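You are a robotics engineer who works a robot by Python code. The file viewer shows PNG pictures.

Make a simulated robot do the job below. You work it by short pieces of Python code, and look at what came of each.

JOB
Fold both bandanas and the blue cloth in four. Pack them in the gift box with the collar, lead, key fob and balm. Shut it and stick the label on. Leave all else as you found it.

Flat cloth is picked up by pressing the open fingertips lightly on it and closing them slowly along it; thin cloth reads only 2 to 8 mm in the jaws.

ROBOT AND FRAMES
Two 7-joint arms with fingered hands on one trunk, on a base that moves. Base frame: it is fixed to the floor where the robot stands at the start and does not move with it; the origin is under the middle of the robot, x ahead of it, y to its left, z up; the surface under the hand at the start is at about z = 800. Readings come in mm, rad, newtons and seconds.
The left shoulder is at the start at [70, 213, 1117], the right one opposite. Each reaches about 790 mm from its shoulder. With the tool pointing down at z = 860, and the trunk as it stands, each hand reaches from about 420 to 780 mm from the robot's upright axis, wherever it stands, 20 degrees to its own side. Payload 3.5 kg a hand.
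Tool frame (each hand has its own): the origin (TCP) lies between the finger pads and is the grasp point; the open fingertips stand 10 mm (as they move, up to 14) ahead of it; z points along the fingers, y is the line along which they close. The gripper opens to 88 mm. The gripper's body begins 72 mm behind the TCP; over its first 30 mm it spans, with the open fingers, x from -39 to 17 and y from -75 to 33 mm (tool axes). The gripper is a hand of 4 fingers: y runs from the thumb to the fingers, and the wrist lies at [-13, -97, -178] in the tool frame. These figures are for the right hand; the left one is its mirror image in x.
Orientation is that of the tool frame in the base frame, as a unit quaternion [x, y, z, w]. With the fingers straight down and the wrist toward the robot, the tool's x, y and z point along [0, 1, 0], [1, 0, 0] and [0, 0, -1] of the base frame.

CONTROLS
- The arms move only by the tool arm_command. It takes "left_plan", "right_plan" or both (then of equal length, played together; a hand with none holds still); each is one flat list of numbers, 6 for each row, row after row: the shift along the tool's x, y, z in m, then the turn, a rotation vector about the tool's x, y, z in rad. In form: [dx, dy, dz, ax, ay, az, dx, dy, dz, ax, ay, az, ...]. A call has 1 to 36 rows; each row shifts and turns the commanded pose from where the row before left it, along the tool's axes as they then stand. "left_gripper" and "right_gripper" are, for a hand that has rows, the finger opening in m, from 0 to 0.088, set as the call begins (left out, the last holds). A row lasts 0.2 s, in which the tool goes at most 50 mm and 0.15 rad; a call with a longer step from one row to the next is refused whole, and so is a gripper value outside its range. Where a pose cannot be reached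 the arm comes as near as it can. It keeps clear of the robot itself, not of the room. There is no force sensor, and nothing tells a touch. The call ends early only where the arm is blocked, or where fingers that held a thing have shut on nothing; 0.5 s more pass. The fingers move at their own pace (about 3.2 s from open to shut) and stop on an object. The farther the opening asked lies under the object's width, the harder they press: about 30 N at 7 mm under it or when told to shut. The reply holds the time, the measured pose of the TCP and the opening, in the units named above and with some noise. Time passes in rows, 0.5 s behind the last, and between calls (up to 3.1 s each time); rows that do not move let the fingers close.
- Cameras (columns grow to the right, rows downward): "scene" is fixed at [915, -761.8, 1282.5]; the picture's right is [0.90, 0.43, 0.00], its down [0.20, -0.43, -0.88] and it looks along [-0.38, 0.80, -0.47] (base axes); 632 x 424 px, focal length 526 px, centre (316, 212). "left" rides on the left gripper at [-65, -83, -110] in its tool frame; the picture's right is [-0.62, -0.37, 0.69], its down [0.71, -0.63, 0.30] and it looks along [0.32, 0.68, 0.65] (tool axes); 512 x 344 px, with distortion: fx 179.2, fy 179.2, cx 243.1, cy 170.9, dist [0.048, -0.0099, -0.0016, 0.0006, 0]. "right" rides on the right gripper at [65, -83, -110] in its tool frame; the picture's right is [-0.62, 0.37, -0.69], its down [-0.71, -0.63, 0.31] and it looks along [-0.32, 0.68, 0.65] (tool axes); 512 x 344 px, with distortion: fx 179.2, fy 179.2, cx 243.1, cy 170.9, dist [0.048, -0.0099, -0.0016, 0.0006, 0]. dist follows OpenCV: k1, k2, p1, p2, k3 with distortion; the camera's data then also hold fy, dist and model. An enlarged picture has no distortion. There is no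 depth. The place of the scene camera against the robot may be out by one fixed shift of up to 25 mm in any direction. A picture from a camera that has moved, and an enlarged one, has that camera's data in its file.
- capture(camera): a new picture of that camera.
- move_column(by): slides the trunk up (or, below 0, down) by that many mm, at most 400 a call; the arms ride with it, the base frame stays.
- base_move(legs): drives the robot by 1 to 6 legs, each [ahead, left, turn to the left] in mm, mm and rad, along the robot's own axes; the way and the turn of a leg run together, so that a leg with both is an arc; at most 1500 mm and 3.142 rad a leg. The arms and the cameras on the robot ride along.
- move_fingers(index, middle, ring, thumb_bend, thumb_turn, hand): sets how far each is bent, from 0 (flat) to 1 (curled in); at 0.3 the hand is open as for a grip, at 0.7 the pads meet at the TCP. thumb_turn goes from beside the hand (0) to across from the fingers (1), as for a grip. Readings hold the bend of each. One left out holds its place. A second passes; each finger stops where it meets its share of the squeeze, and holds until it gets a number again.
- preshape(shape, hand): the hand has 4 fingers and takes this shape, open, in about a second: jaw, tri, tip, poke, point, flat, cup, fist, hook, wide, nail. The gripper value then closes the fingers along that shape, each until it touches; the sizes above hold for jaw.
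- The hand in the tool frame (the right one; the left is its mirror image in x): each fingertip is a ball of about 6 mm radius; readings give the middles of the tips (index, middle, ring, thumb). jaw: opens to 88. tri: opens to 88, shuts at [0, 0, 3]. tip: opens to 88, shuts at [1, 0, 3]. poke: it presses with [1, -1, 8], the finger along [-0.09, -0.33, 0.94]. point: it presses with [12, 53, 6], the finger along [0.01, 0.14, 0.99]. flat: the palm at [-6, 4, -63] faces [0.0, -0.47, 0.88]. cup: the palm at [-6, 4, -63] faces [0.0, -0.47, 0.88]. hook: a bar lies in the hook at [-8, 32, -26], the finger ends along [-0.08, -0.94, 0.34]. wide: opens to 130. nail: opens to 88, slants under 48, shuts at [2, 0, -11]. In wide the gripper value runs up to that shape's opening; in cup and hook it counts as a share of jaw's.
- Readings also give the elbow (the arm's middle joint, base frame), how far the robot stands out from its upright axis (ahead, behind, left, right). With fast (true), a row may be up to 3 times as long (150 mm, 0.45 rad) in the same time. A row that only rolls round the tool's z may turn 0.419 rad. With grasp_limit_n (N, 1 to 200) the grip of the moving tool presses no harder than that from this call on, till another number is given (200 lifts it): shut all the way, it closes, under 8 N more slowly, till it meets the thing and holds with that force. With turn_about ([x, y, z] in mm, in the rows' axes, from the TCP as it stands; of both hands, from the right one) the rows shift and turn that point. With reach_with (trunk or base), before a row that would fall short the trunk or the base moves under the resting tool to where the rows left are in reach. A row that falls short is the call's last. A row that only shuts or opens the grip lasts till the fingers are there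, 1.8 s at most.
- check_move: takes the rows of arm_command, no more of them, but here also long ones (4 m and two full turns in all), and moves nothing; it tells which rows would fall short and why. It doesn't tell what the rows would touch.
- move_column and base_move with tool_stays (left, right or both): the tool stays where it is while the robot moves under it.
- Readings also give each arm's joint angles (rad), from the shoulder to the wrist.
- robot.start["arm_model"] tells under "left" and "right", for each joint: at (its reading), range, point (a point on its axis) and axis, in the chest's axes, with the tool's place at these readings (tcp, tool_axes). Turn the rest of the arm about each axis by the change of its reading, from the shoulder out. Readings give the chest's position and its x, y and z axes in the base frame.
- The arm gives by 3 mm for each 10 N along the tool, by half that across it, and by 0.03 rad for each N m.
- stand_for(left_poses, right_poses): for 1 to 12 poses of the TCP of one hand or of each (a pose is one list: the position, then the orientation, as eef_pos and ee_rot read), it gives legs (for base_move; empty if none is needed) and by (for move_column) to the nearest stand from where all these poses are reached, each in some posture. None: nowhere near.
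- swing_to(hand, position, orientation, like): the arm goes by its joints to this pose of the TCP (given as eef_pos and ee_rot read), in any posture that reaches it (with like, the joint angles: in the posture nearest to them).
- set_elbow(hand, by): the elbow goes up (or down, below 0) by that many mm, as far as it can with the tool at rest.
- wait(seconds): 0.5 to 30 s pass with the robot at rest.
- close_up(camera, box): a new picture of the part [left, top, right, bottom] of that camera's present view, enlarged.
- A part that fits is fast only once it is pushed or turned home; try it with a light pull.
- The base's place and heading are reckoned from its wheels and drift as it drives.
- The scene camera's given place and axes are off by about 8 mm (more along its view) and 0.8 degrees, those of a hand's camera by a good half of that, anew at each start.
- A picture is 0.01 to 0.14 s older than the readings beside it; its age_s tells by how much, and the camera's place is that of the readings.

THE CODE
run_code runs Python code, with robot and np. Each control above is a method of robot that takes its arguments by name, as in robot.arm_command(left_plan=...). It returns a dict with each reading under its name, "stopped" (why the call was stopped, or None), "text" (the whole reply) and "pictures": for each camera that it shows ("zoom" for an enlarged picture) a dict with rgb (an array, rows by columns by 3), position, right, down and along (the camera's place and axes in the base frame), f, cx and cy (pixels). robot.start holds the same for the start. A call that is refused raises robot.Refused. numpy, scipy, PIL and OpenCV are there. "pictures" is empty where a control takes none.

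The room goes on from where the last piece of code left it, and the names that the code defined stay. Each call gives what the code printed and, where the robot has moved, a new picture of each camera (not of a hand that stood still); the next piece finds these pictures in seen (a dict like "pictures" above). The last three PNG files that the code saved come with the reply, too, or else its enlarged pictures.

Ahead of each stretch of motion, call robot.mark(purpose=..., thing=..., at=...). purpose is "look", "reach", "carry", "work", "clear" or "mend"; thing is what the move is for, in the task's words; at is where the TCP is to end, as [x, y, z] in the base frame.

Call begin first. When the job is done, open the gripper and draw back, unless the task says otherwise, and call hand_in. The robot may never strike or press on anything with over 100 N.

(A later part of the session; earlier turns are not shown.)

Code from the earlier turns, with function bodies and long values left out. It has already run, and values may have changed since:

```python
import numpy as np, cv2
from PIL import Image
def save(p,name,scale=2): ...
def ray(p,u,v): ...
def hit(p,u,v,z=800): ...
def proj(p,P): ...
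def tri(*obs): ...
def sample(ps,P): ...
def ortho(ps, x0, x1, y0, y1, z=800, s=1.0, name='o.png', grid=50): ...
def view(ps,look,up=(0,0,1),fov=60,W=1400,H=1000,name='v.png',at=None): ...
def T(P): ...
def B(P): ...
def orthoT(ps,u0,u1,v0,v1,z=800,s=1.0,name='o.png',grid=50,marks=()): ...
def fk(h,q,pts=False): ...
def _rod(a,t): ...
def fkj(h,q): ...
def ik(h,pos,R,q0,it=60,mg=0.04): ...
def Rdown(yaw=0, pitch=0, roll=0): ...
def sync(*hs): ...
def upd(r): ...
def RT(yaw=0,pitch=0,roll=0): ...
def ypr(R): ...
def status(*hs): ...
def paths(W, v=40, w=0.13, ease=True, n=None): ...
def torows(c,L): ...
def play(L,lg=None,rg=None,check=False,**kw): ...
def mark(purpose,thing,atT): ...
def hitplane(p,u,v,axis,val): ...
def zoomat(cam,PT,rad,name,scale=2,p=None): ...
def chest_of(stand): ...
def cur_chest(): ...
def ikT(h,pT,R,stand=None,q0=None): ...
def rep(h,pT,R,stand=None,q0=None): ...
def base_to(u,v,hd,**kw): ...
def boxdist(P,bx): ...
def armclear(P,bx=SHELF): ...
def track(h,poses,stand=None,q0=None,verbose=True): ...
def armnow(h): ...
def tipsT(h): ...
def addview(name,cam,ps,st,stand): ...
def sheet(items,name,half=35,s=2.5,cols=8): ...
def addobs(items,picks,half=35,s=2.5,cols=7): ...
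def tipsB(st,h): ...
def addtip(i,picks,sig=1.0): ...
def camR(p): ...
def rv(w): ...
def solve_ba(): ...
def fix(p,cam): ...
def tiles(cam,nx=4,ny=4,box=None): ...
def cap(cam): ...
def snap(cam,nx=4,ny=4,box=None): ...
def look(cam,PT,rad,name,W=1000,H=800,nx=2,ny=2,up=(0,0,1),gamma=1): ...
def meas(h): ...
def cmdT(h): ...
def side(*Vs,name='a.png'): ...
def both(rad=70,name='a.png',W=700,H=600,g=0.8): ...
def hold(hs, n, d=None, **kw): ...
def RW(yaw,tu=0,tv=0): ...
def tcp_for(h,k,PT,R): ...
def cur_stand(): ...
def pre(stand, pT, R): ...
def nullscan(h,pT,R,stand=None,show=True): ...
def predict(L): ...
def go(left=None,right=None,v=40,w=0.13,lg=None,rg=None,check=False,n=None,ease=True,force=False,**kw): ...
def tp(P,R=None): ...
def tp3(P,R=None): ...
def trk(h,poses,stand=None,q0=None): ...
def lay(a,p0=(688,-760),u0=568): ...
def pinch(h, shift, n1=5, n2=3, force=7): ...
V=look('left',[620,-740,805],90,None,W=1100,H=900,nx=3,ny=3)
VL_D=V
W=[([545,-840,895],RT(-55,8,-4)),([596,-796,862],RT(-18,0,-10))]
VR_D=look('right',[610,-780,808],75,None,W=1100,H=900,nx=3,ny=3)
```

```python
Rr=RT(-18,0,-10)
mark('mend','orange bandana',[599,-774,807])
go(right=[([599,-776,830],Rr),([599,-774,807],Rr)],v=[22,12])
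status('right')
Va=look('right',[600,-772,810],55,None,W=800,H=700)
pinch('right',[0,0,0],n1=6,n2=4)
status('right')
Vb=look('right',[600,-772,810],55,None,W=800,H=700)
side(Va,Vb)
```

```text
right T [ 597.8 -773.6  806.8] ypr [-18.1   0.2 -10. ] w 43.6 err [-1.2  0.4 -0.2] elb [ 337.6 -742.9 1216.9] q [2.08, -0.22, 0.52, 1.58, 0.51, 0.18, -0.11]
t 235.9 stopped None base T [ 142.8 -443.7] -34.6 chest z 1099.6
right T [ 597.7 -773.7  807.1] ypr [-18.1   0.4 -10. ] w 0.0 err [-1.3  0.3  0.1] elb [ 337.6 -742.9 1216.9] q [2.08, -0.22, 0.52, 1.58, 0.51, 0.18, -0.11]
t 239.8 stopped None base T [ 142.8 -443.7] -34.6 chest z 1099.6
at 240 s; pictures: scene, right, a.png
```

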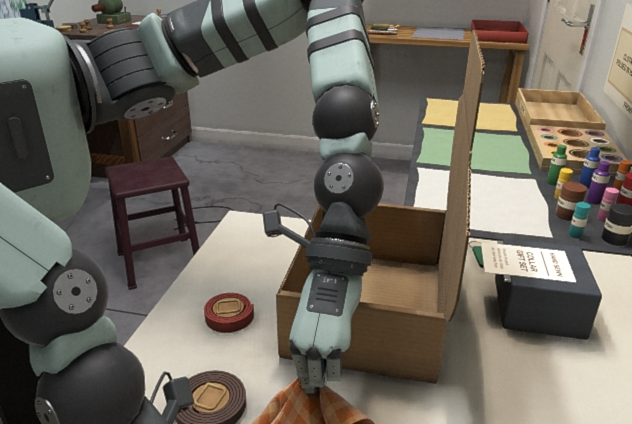

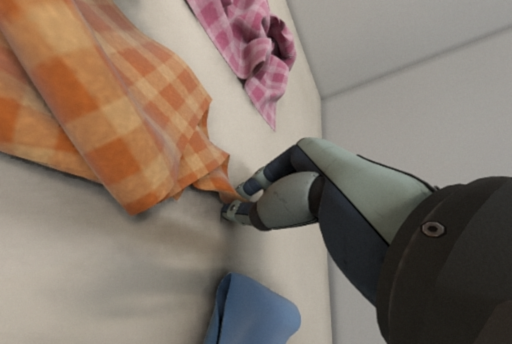

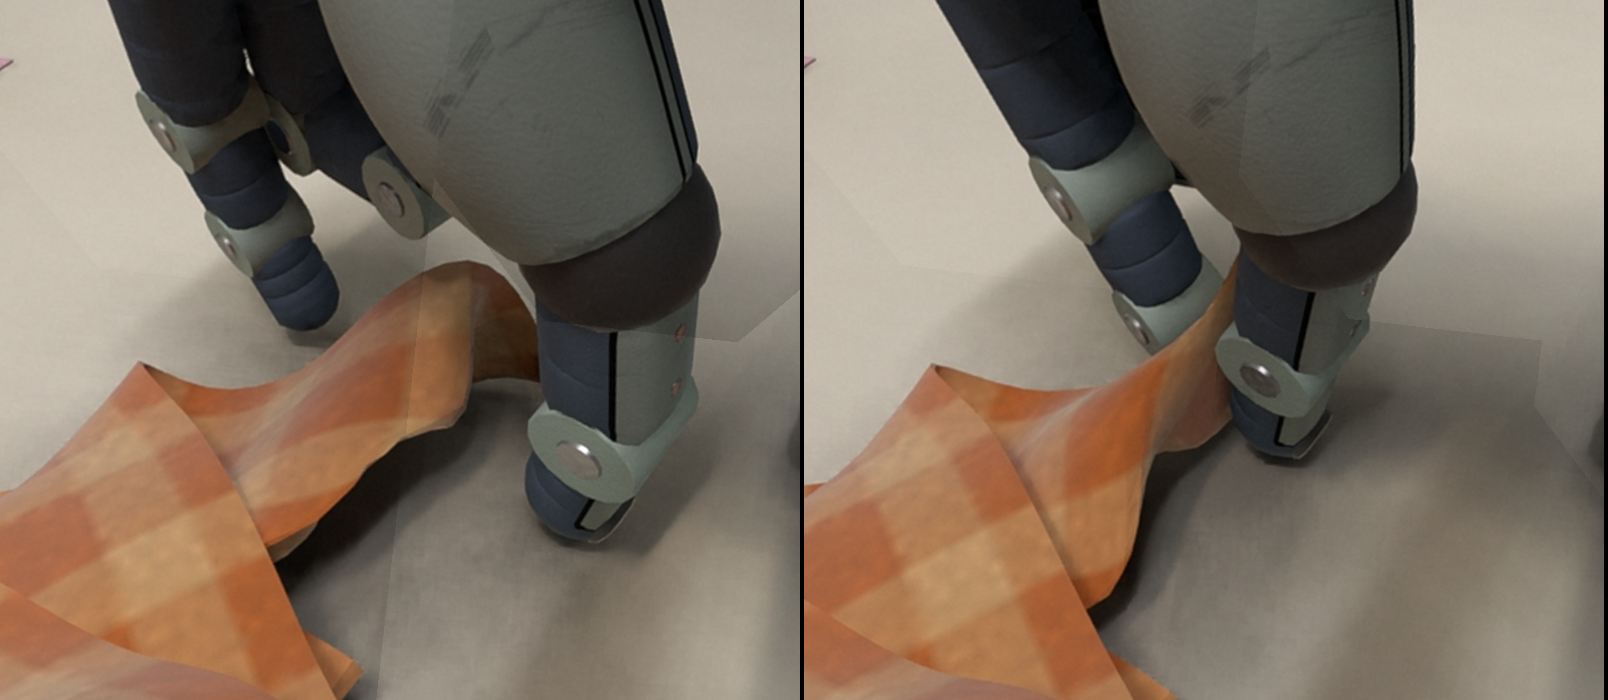

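```python
mark('mend','orange bandana',[603,-795,850])
go(right=[([600,-780,820],Rr),([603,-795,850],Rr)],v=[10,18],rg=0,grasp_limit_n=15)
status('right')
Vb=look('right',[603,-780,835],80,'a.png',W=900,H=800)
```

```text
right T [ 601.8 -794.3  850.5] ypr [-18.    0.4 -10. ] w 0.0 err [-1.2  0.7  0.5] elb [ 320.3 -750.5 1243.8] q [2.18, -0.16, 0.52, 1.59, 0.49, 0.09, -0.16]
t 241.6 stopped None base T [ 142.8 -443.7] -34.6 chest z 1099.6
at 242 s; pictures: scene, right, a.png
```

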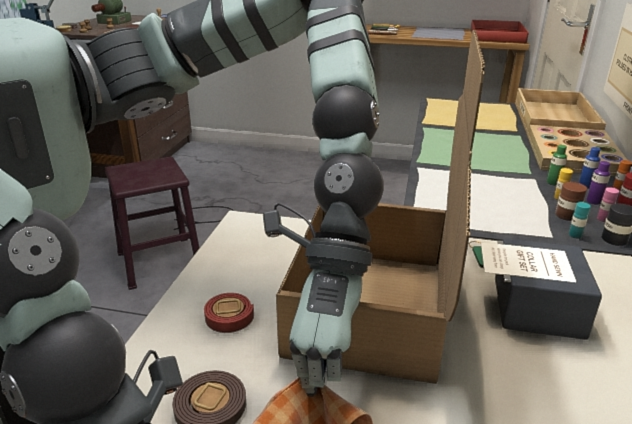

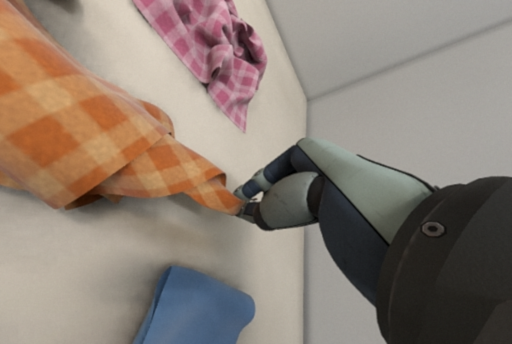

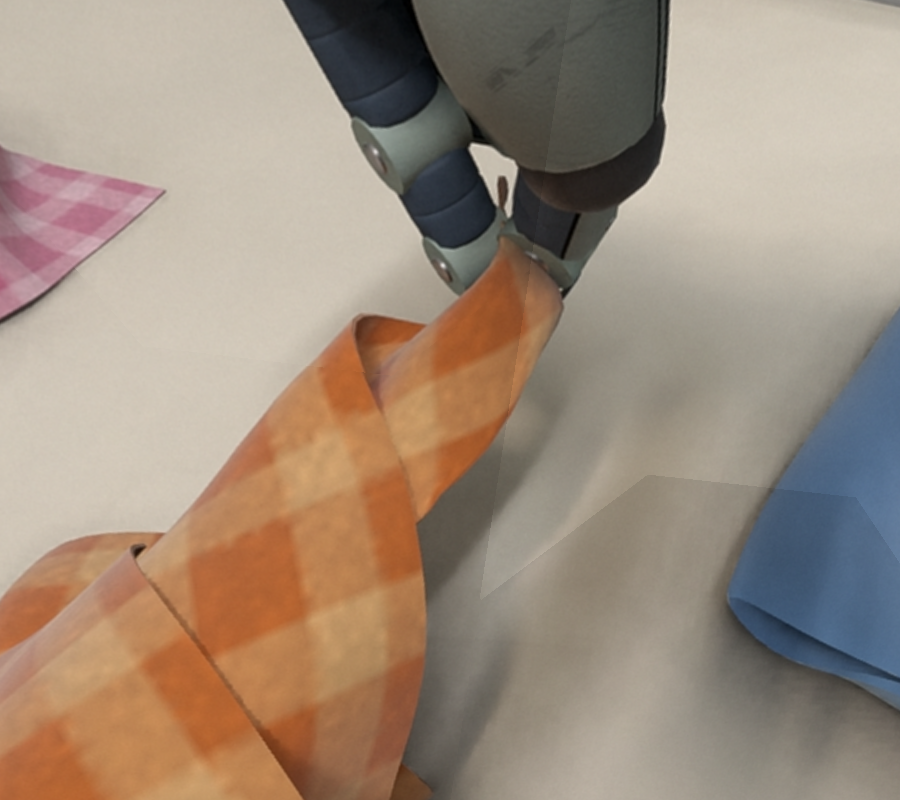

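```python
trk('right',[([612,-780,1000],RT(-22,15,-10)),([630,-730,1180],RT(-25,35,-10))])
for yw,rl in [(-20,-55),(-40,-55),(-40,-40),(-60,-45)]:
    print(yw,rl)
    trk('left',[([620,-540,940],RT(-70,0,-10)),([620,-570,930],RT(yw,0,rl)),([630,-660,900],RT(yw,0,rl))])
```

```text
r [ 612 -780 1000] [-22.  15. -10.] OK q 2.52 -0.13 0.65 1.75 0.62 0.13 -0.00 elb [ 266. -718. 1323.] j5 [ 446. -681. 1197.] {'shelf': 116, 'wing': 284, 'lid': 348} cam [ 546. -663. 1072.]
   r [ 630 -730 1180] [-25.  35. -10.] OK q 2.84 -0.20 0.81 1.66 0.79 0.07 0.11 elb [ 212. -650. 1366.] j5 [ 418. -599. 1296.] {'shelf': 167, 'wing': 283, 'lid': 313} cam [ 553. -602. 1212.]
-20 -55
   l [ 620 -540  940] [-70.  -0. -10.] OK q 2.54 0.98 0.58 2.14 0.54 -0.18 -0.98 elb [ 557. -181. 1231.] j5 [ 609. -389. 1166.] {'shelf': 420, 'wing': 115, 'lid': 115} cam [ 549. -477. 1060.]
   l [ 620 -570  930] [-20.  -0. -55.] OK q 2.26 1.32 0.55 2.34 0.10 0.36 -0.35 elb [ 552. -122. 1135.] j5 [ 582. -328. 1054.] {'shelf': 445, 'wing': 129, 'lid': 129} cam [ 560. -492. 1046.]
   l [ 630 -660  900] [-20.  -0. -55.] OK q 1.98 0.88 0.67 2.12 -0.11 0.50 -0.20 elb [ 606. -239. 1157.] j5 [ 602. -421. 1027.] {'shelf': 391, 'wing': 152, 'lid': 156} cam [ 570. -582. 1016.]
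-40 -55
   l [ 620 -540  940] [-70.  -0. -10.] OK q 2.54 0.98 0.58 2.14 0.54 -0.18 -0.98 elb [ 557. -181. 1231.] j5 [ 609. -389. 1166.] {'shelf': 420, 'wing': 115, 'lid': 115} cam [ 549. -477. 1060.]
   l [ 620 -570  930] [-40.  -0. -55.] OK q 2.21 1.27 0.60 2.11 0.10 -0.14 -0.50 elb [ 560. -134. 1140.] j5 [ 631. -328. 1056.] {'shelf': 446, 'wing': 113, 'lid': 113} cam [ 590. -476. 1046.]
   l [ 630 -660  900] [-40.  -0. -55.] OK q 1.93 0.91 0.72 1.90 -0.12 -0.02 -0.37 elb [ 607. -235. 1148.] j5 [ 650. -416. 1025.] {'shelf': 418, 'wing': 106, 'lid': 108} cam [ 600. -566. 1016.]
-40 -40
   l [ 620 -540  940] [-70.  -0. -10.] OK q 2.54 0.98 0.58 2.14 0.54 -0.18 -0.98 elb [ 557. -181. 1231.] j5 [ 609. -389. 1166.] {'shelf': 420, 'wing': 115, 'lid': 115} cam [ 549. -477. 1060.]
   l [ 620 -570  930] [-40.  -0. -40.] OK q 2.35 1.17 0.60 2.18 0.32 0.01 -0.49 elb [ 564. -151. 1173.] j5 [ 617. -356. 1103.] {'shelf': 442, 'wing': 125, 'lid': 125} cam [ 570. -501. 1056.]
   l [ 630 -660  900] [-40.  -0. -40.] OK q 2.08 0.82 0.72 1.96 0.14 0.10 -0.36 elb [ 602. -255. 1184.] j5 [ 633. -447. 1074.] {'shelf': 391, 'wing': 119, 'lid': 126} cam [ 580. -591. 1026.]
-60 -45
   l [ 620 -540  940] [-70.  -0. -10.] OK q 2.54 0.98 0.58 2.14 0.54 -0.18 -0.98 elb [ 557. -181. 1231.] j5 [ 609. -389. 1166.] {'shelf': 420, 'wing': 115, 'lid': 115} cam [ 549. -477. 1060.]
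   l [ 620 -570  930] [-60.  -0. -45.] OK q 2.20 1.10 0.66 1.92 0.20 -0.47 -0.69 elb [ 579. -174. 1169.] j5 [ 668. -362. 1087.] {'shelf': 444, 'wing': 74, 'lid': 74} cam [ 606. -482. 1054.]
   l [ 630 -660  900] [-60.  -0. -45.] OK q 1.95 0.80 0.78 1.69 0.04 -0.40 -0.57 elb [ 610. -266. 1160.] j5 [ 683. -449. 1055.] {'shelf': 419, 'wing': 64, 'lid': 67} cam [ 616. -572. 1024.]
at 242 s; pictures: none, as the robot has not moved
```

```python
WL_=[([636,-578,872],RT(-90,0,0)),([628,-555,925],RT(-75,0,-8)),([615,-520,990],RT(-45,0,-30))]
WR_=[([604,-793,862],Rr),([612,-775,1010],RT(-22,15,-10)),([632,-720,1195],RT(-25,35,-10))]
mark('mend','orange bandana',WR_[-1][0])
go(left=WL_,right=WR_,v=[4,35,35],lg=52)
status()
V1=look('scene',[630,-700,1020],220,None,W=800,H=900)
V2=look('left',[630,-715,980],200,None,W=900,H=900,nx=3,ny=3)
side(V1,V2)
```

```text
left T [ 616.5 -518.5  987.5] ypr [-44.9   0.3 -30.4] w 50.8 err [ 1.5  1.5 -2.5] elb [ 530.3 -113.1 1178.8] q [2.74, 1.29, 0.59, 2.25, 0.71, -0.17, -0.55]
right T [ 630.1 -719.  1195.7] ypr [-24.8  35.2 -10.2] w 0.0 err [-1.9  1.   0.7] elb [ 222.1 -687.4 1356.9] q [2.71, -0.11, 1.04, 1.58, 1.04, 0.14, -0.04]
t 244.9 stopped None base T [ 142.8 -443.7] -34.6 chest z 1099.7
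at 247 s; pictures: scene, right, left, a.png
```

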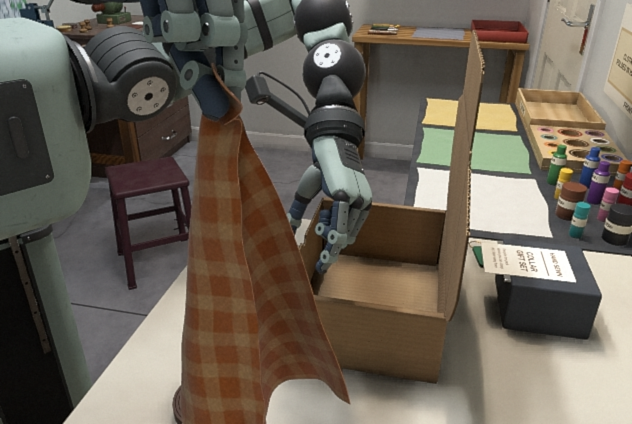

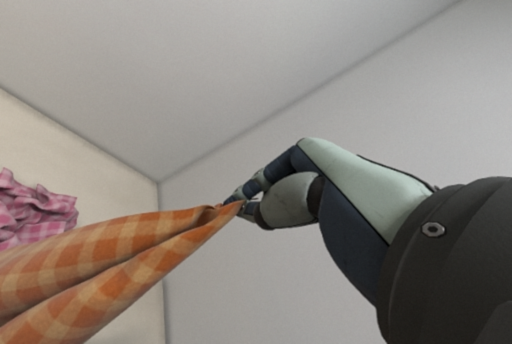

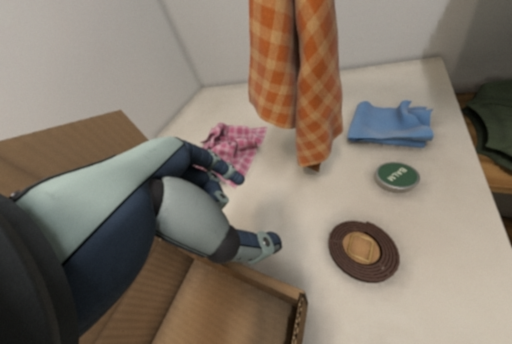

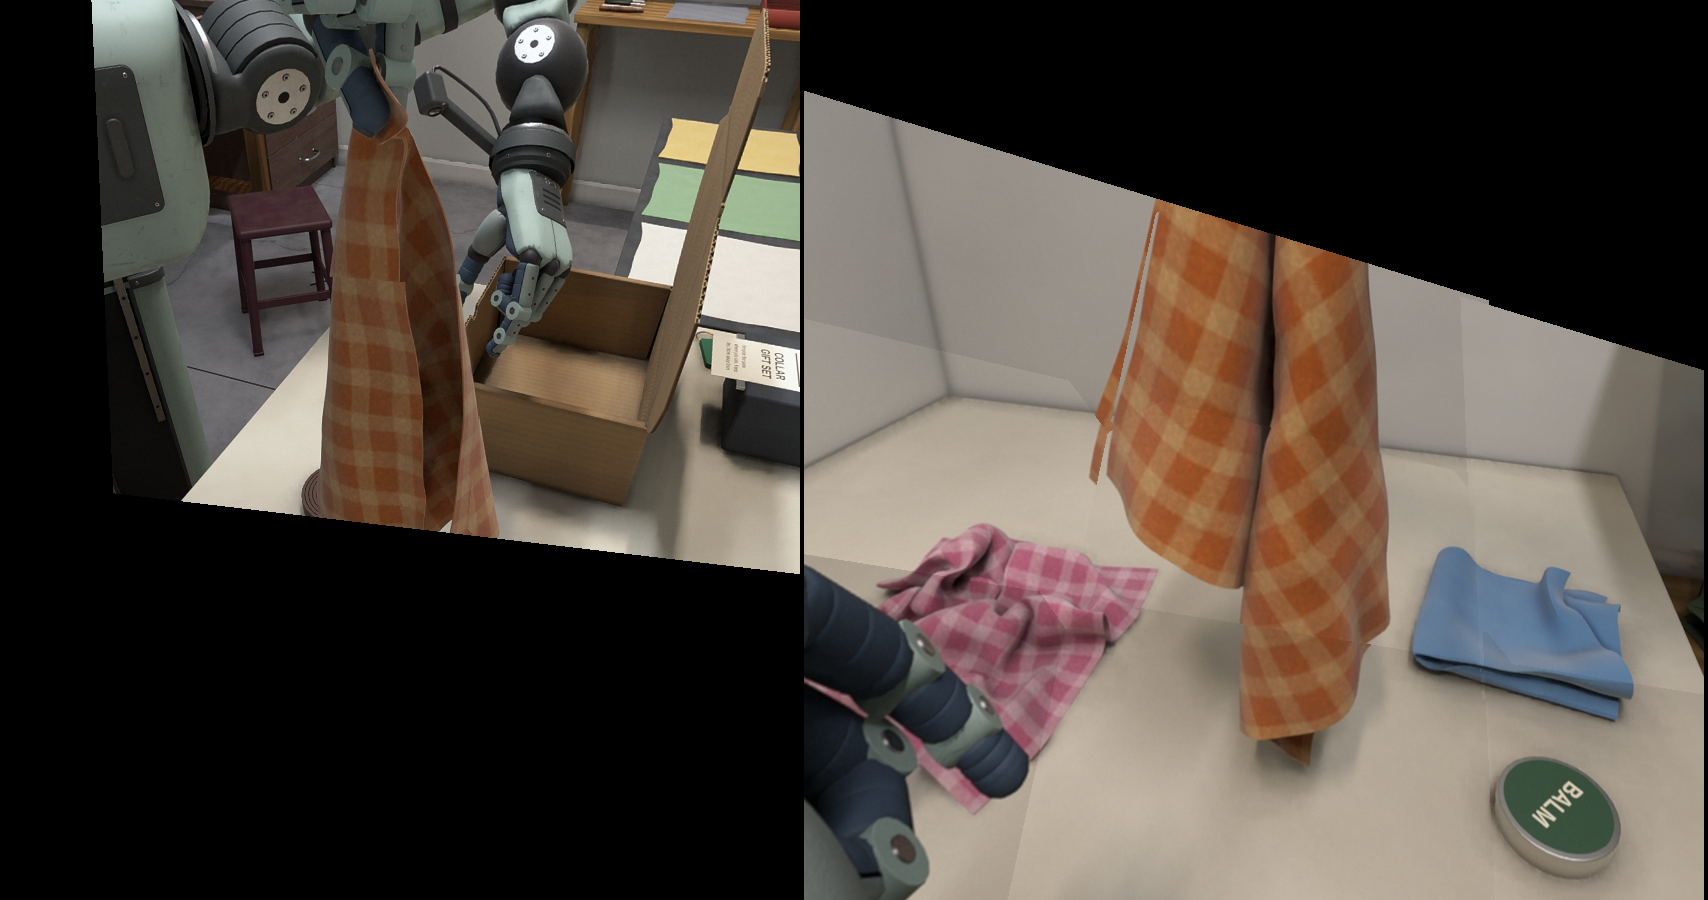

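```python
V1=look('scene',[640,-700,1020],220,None,W=800,H=900)
V2=look('left',[630,-715,940],170,None,W=900,H=900,nx=3,ny=3)
V3=look('right',[630,-715,900],170,None,W=900,H=900,nx=3,ny=3)
side(V1,V2);Image.fromarray(V3['rgb']).save('b.png')
S_=cap('scene');Image.fromarray(S_['rgb']).resize((1264,848)).save('c.png')
```

```text
at 248 s; pictures: a.png, b.png, c.png
```

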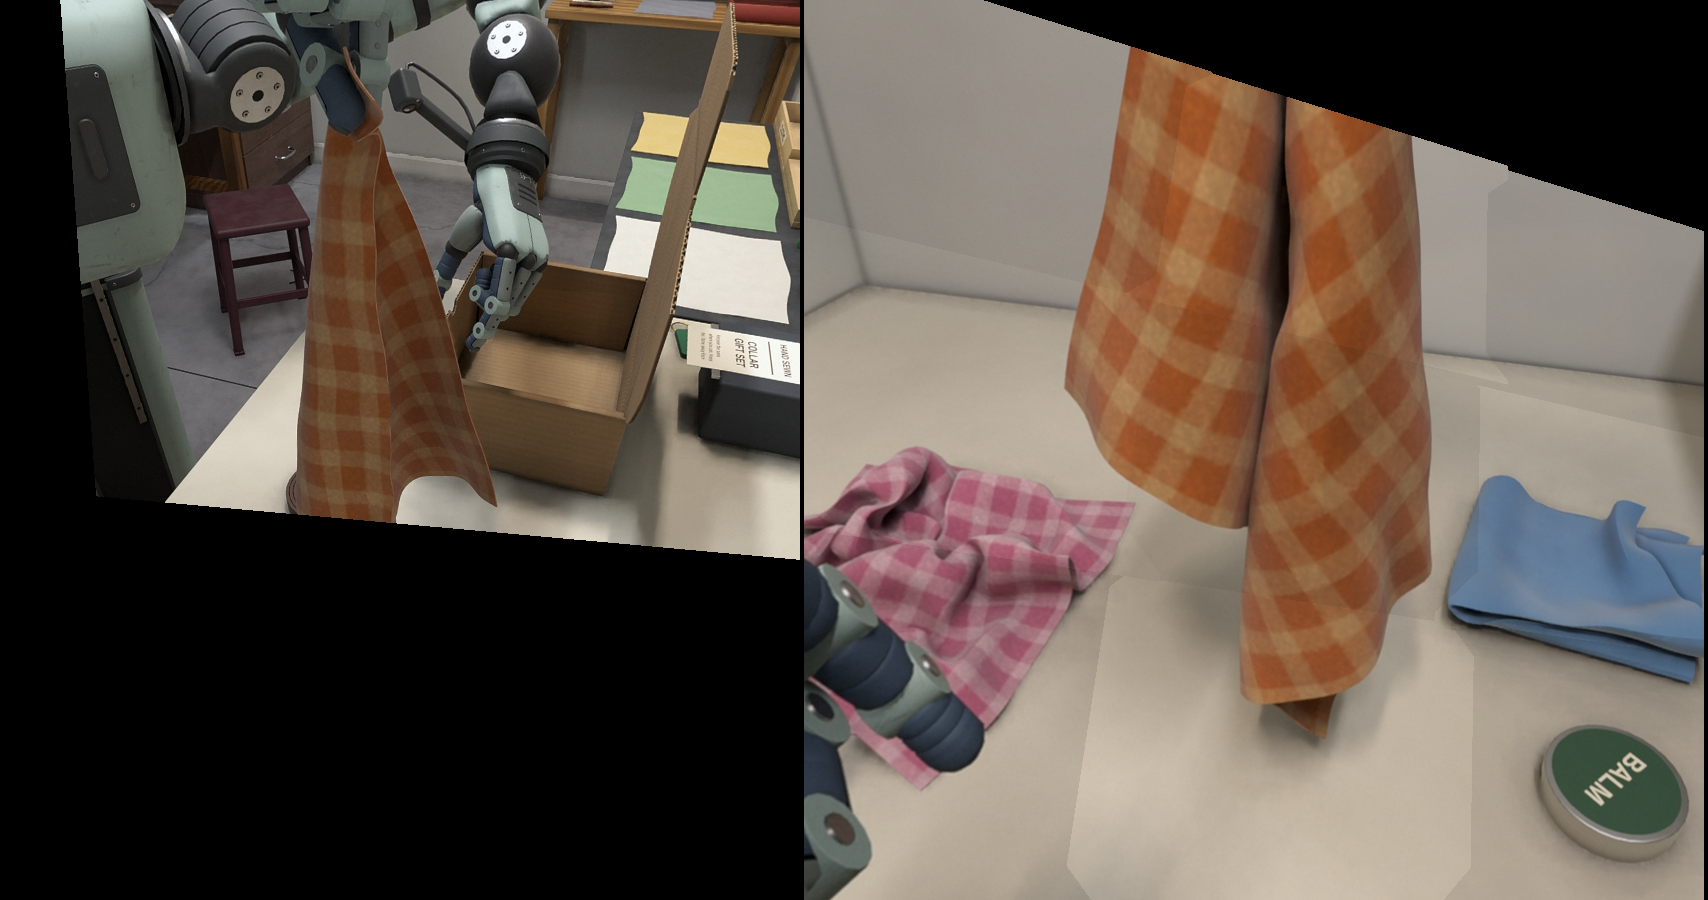

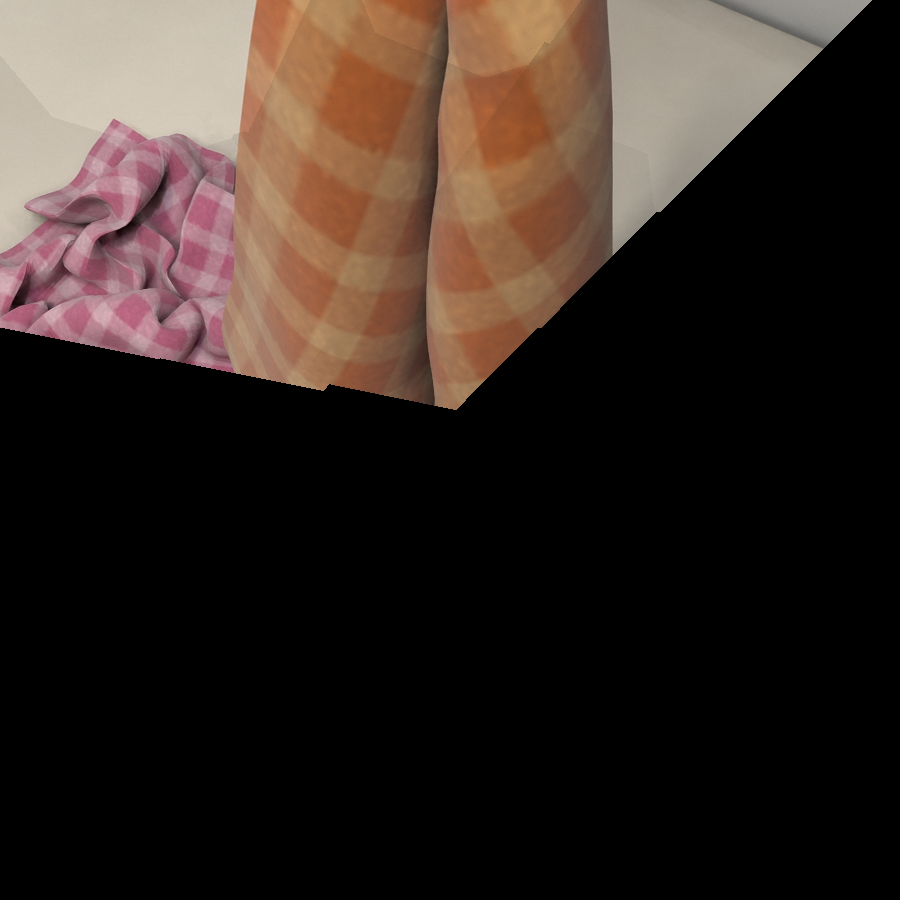

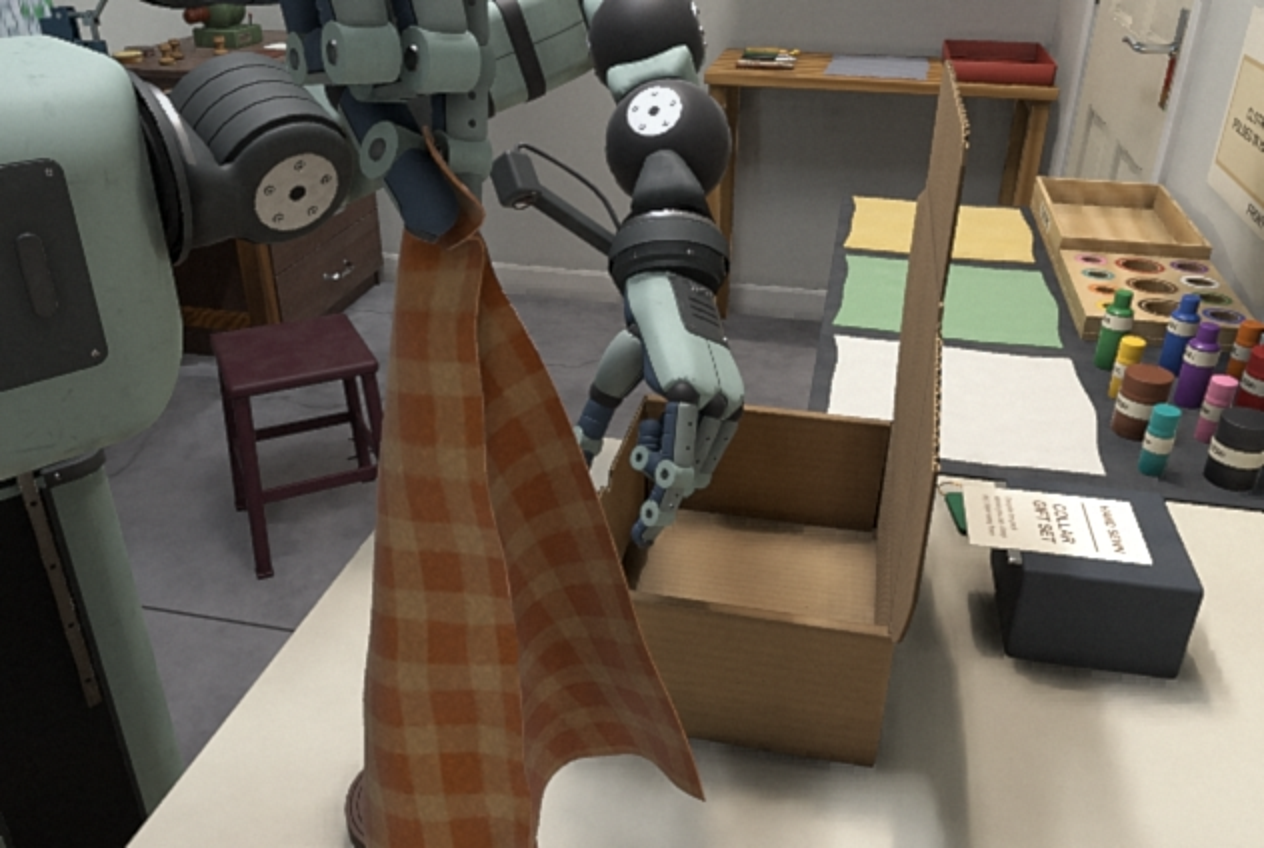

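```python
X=tri((V1,497,506),(V2,262,388));print(T(X[0]).round(),X[1])
X=tri((V1,445,475),(V2,305,455));print(T(X[0]).round(),X[1])
print(T(hit(V2,522,738,800)))
for p_,yw,pt,rl in [([620,-700,1200],20,25,-10),([620,-700,1200],30,20,-20),([600,-690,1200],30,15,-25),([600,-690,1200],40,15,-25),([600,-670,1200],40,10,-30)]:
    trk('right',[(p_,RT(yw,pt,rl))])
```

```text
[ 692. -684.  975.] [3.6, 3.6]
[ 659. -659.  968.] [2.5, 2.5]
[ 593.2 -703.3  800. ]
   r [ 620 -700 1200] [ 20.  25. -10.] OK q 2.57 0.33 1.05 1.61 0.39 -0.21 -0.82 elb [ 179. -809. 1334.] j5 [ 392. -742. 1341.] {'shelf': 137, 'wing': 318, 'lid': 317} cam [ 482. -662. 1253.]
   r [ 620 -700 1200] [ 30.  20. -20.] OK q 2.60 0.28 1.01 1.57 0.37 -0.29 -0.99 elb [ 181. -796. 1341.] j5 [ 396. -735. 1348.] {'shelf': 143, 'wing': 318, 'lid': 317} cam [ 479. -667. 1248.]
   r [ 600 -690 1200] [ 30.  15. -25.] OK q 2.68 0.25 1.03 1.64 0.48 -0.28 -0.99 elb [ 171. -776. 1356.] j5 [ 381. -701. 1358.] {'shelf': 151, 'wing': 318, 'lid': 317} cam [ 462. -648. 1248.]
   r [ 600 -690 1200] [ 40.  15. -25.] OK q 2.63 0.30 1.01 1.61 0.35 -0.38 -1.13 elb [ 170. -796. 1346.] j5 [ 384. -733. 1354.] {'shelf': 144, 'wing': 320, 'lid': 319} cam [ 457. -673. 1248.]
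   r [ 600 -670 1200] [ 40.  10. -30.] OK q 2.69 0.21 1.02 1.61 0.43 -0.36 -1.14 elb [ 176. -766. 1359.] j5 [ 386. -690. 1362.] {'shelf': 155, 'wing': 318, 'lid': 316} cam [ 457. -644. 1247.]
at 248 s; pictures: none, as the robot has not moved
```

```python
def epi(Va,pa,Vb,name,ts=range(300,600,20)):
    o,d=ray(Va,*pa);im=Vb['rgb'].copy()
    for t in ts:
        X=o+d*t;uv=proj(Vb,X[None])[0]
        if np.all(np.isfinite(uv)):
            cv2.circle(im,(int(uv[0]),int(uv[1])),3,(0,255,0),-1);cv2.putText(im,'%d'%T(X)[2],(int(uv[0])+5,int(uv[1])),0,0.4,(0,0,255),1)
    Image.fromarray(im).save(name)
V1=look('scene',[670,-670,980],110,None,W=900,H=900,nx=3,ny=3)
V2=look('left',[660,-680,960],110,None,W=900,H=900,nx=3,ny=3)
side(V1,V2)
print(T(V1['position']),T(V2['position']))
```

```text
[ 727.4 -948.6 1271.4] [ 559.  -462.5 1109.7]
at 248 s; pictures: a.png
```

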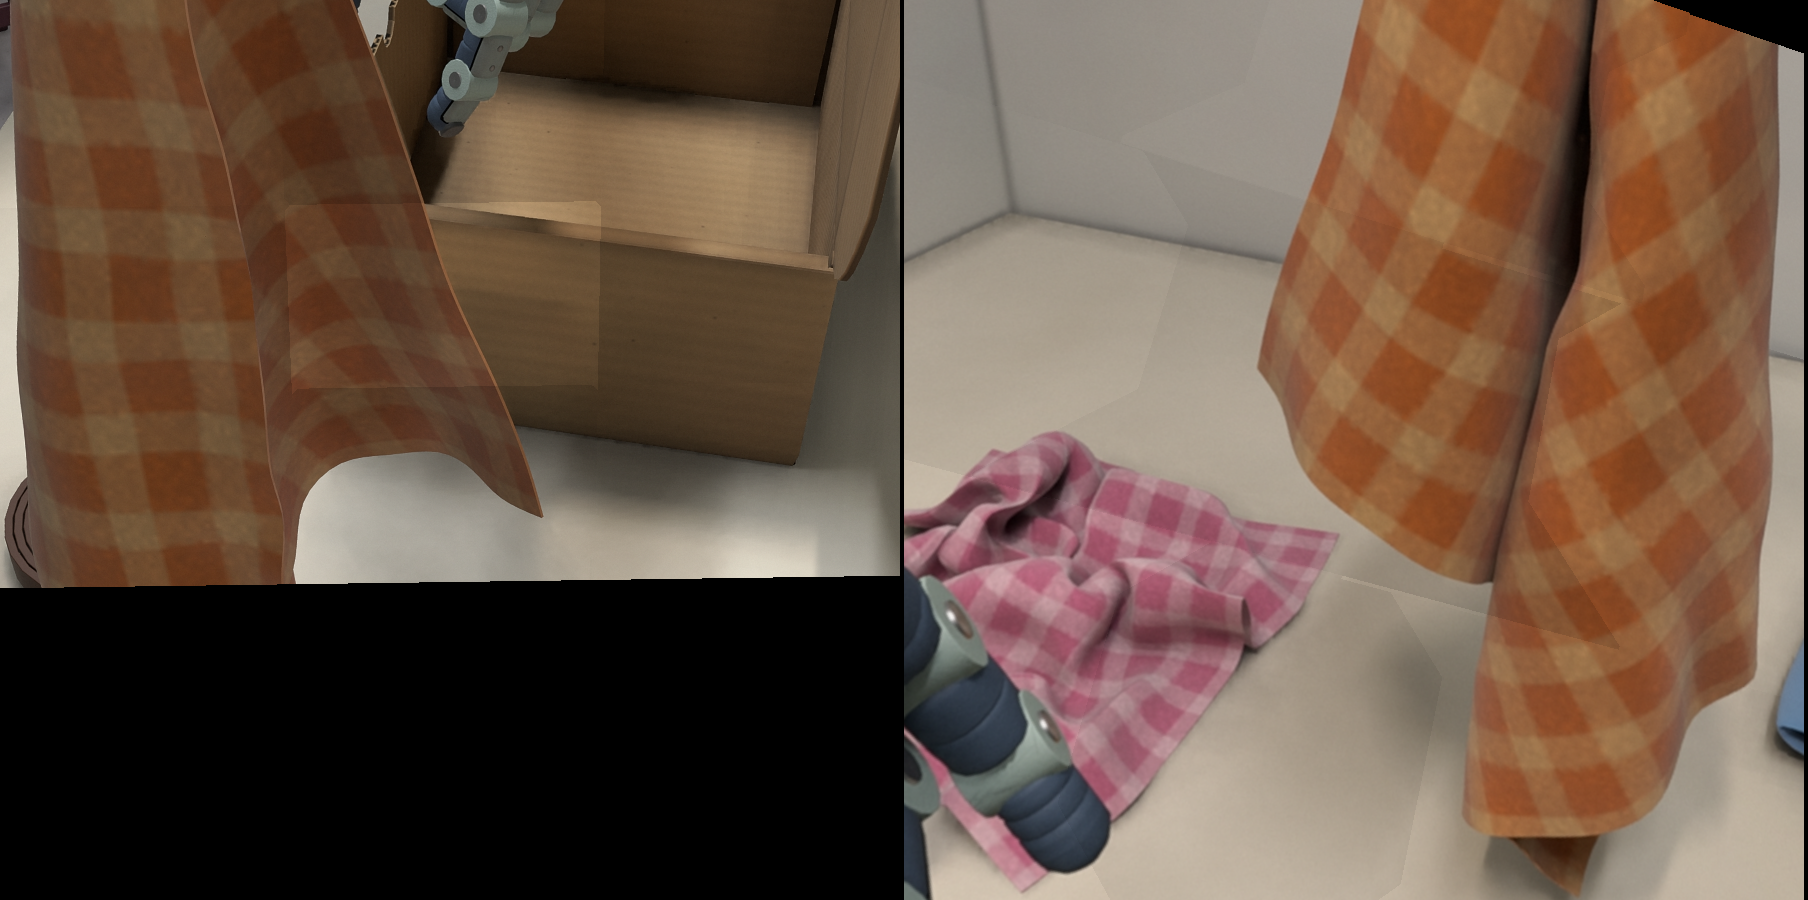

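```python
X=tri((V1,542,517),(V2,354,368));print(T(X[0]).round(),X[1])
epi(V1,(542,517),V2,'a.png',range(340,520,15))
print(tipsT('right'))
print(T(hit(V2,676,895,800)))
```

```text
[ 692. -684.  974.] [3.4, 3.4]
[[ 627.1 -714.1 1192.4]
 [ 603.  -704.6 1235.4]
 [ 592.7 -713.3 1240.5]
 [ 626.1 -726.6 1196.3]]
[ 593.1 -703.8  800. ]
at 248 s; pictures: a.png
```

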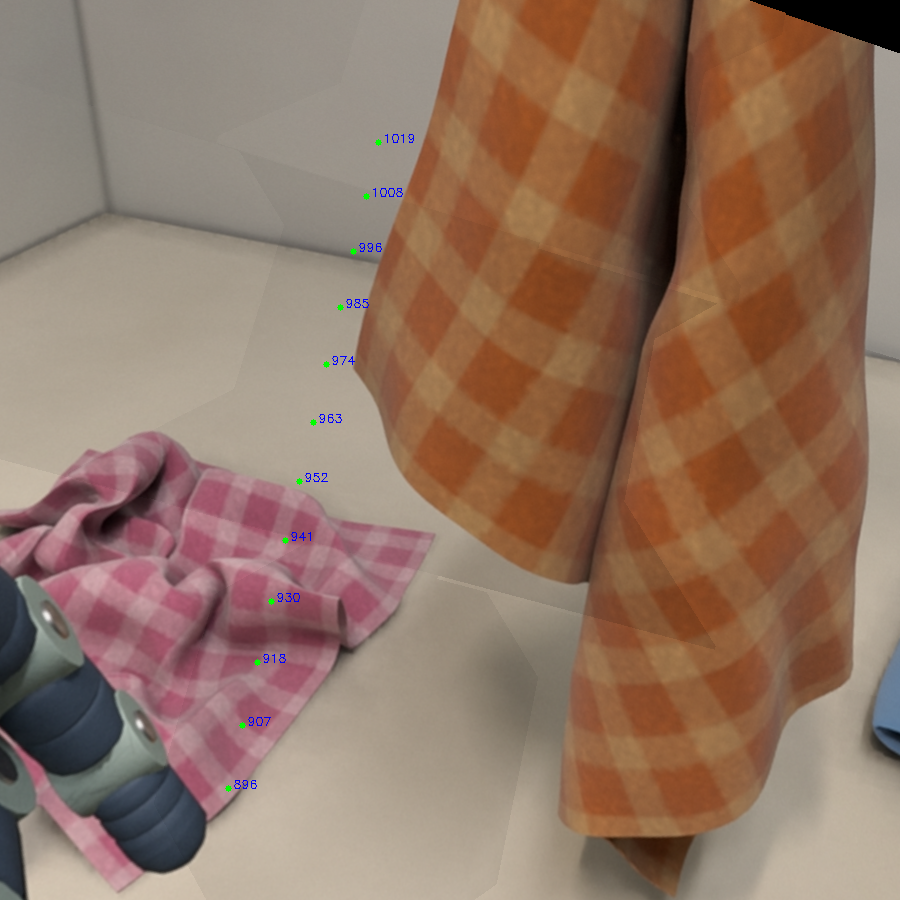

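```python
WR_=[([570,-735,1218],RT(32,18,-20))]
WL_=[([612,-600,1020],RT(-66,0,-35))]
go(left=WL_,right=WR_,v=20,w=0.09,check=True)
```

```text
left {'shelf': 427, 'wing': 102, 'lid': 89} ik miss 0
right {'shelf': 135, 'wing': 313, 'lid': 313} ik miss 0
12 rows: every row is in reach
at 248 s; pictures: scene
```

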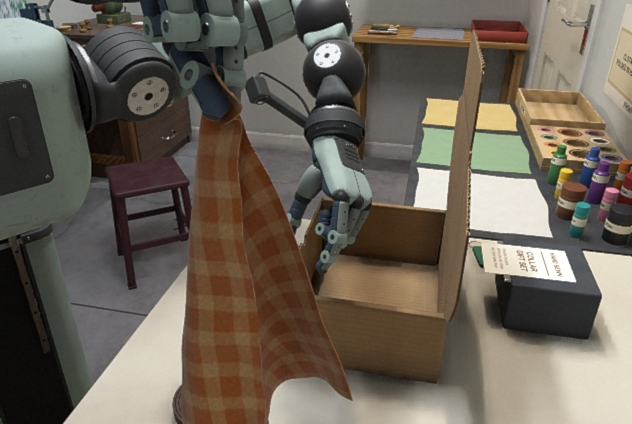

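```python
mark('mend','orange bandana',WL_[-1][0])
go(left=WL_,right=WR_,v=20,w=0.09)
status()
for i in range(3): cap('scene')
V1=look('scene',[580,-660,1010],120,None,W=900,H=900,nx=3,ny=3)
V2=look('left',[580,-660,990],100,None,W=900,H=900,nx=3,ny=3)
side(V1,V2)
```

```text
left T [ 612.9 -598.2 1018.5] ypr [-66.4   0.  -35.2] w 50.8 err [ 0.9  1.8 -1.5] elb [ 566.2 -201.4 1227.9] q [2.42, 0.94, 0.75, 1.9, 0.38, -0.56, -0.63]
right T [ 568.2 -734.  1217.9] ypr [ 31.8  18.2 -19.8] w 0.0 err [-1.8  1.  -0.1] elb [ 131.3 -818.4 1343.9] q [2.7, 0.43, 0.99, 1.66, 0.4, -0.41, -1.05]
t 250.9 stopped None base T [ 142.8 -443.7] -34.6 chest z 1099.2
at 253 s; pictures: scene, right, left, a.png
```

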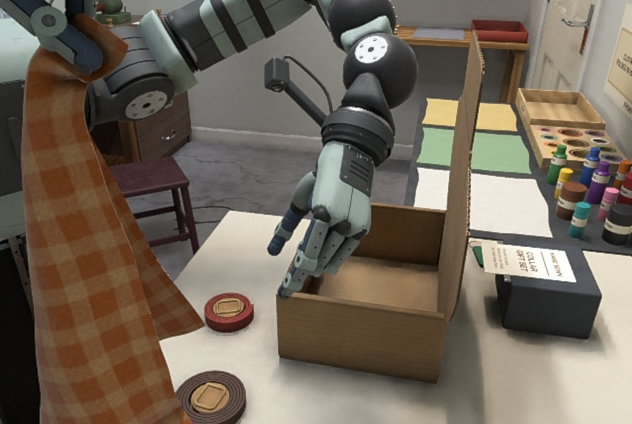

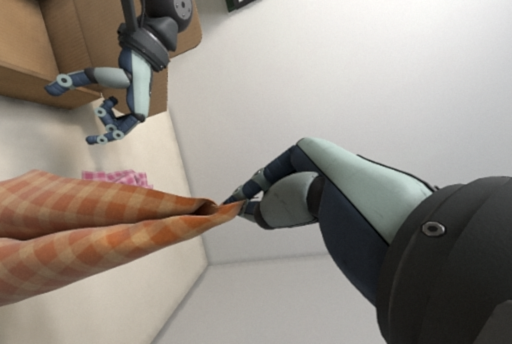

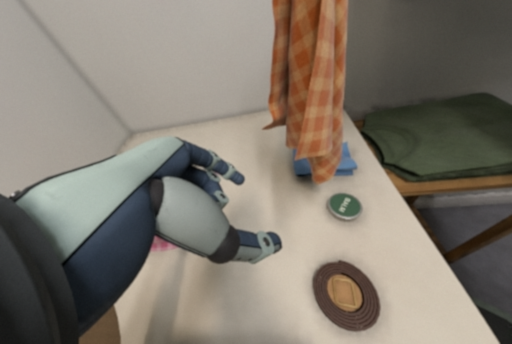

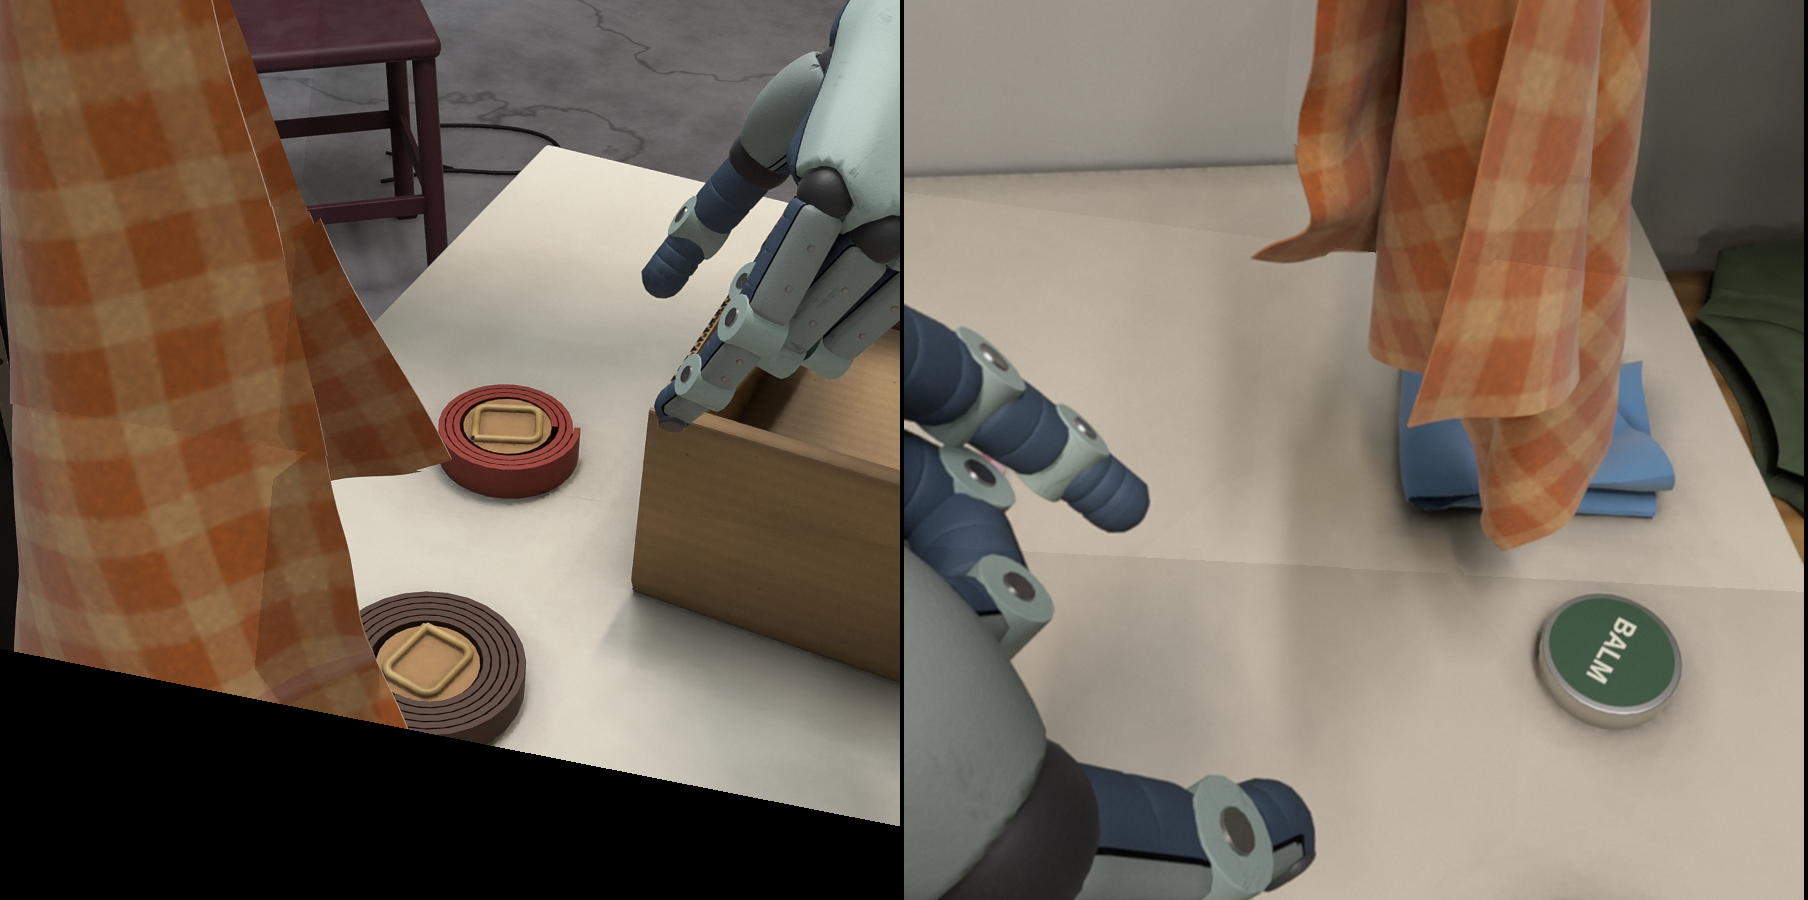

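```python
V1=look('scene',[565,-670,1010],80,None,W=900,H=900,nx=2,ny=2)
V2=look('left',[565,-670,1000],70,None,W=900,H=900,nx=2,ny=2)
side(V1,V2)
V3=look('right',[565,-670,1000],80,'b.png',W=700,H=700,nx=2,ny=2)
```

```text
at 253 s; pictures: a.png, b.png
```

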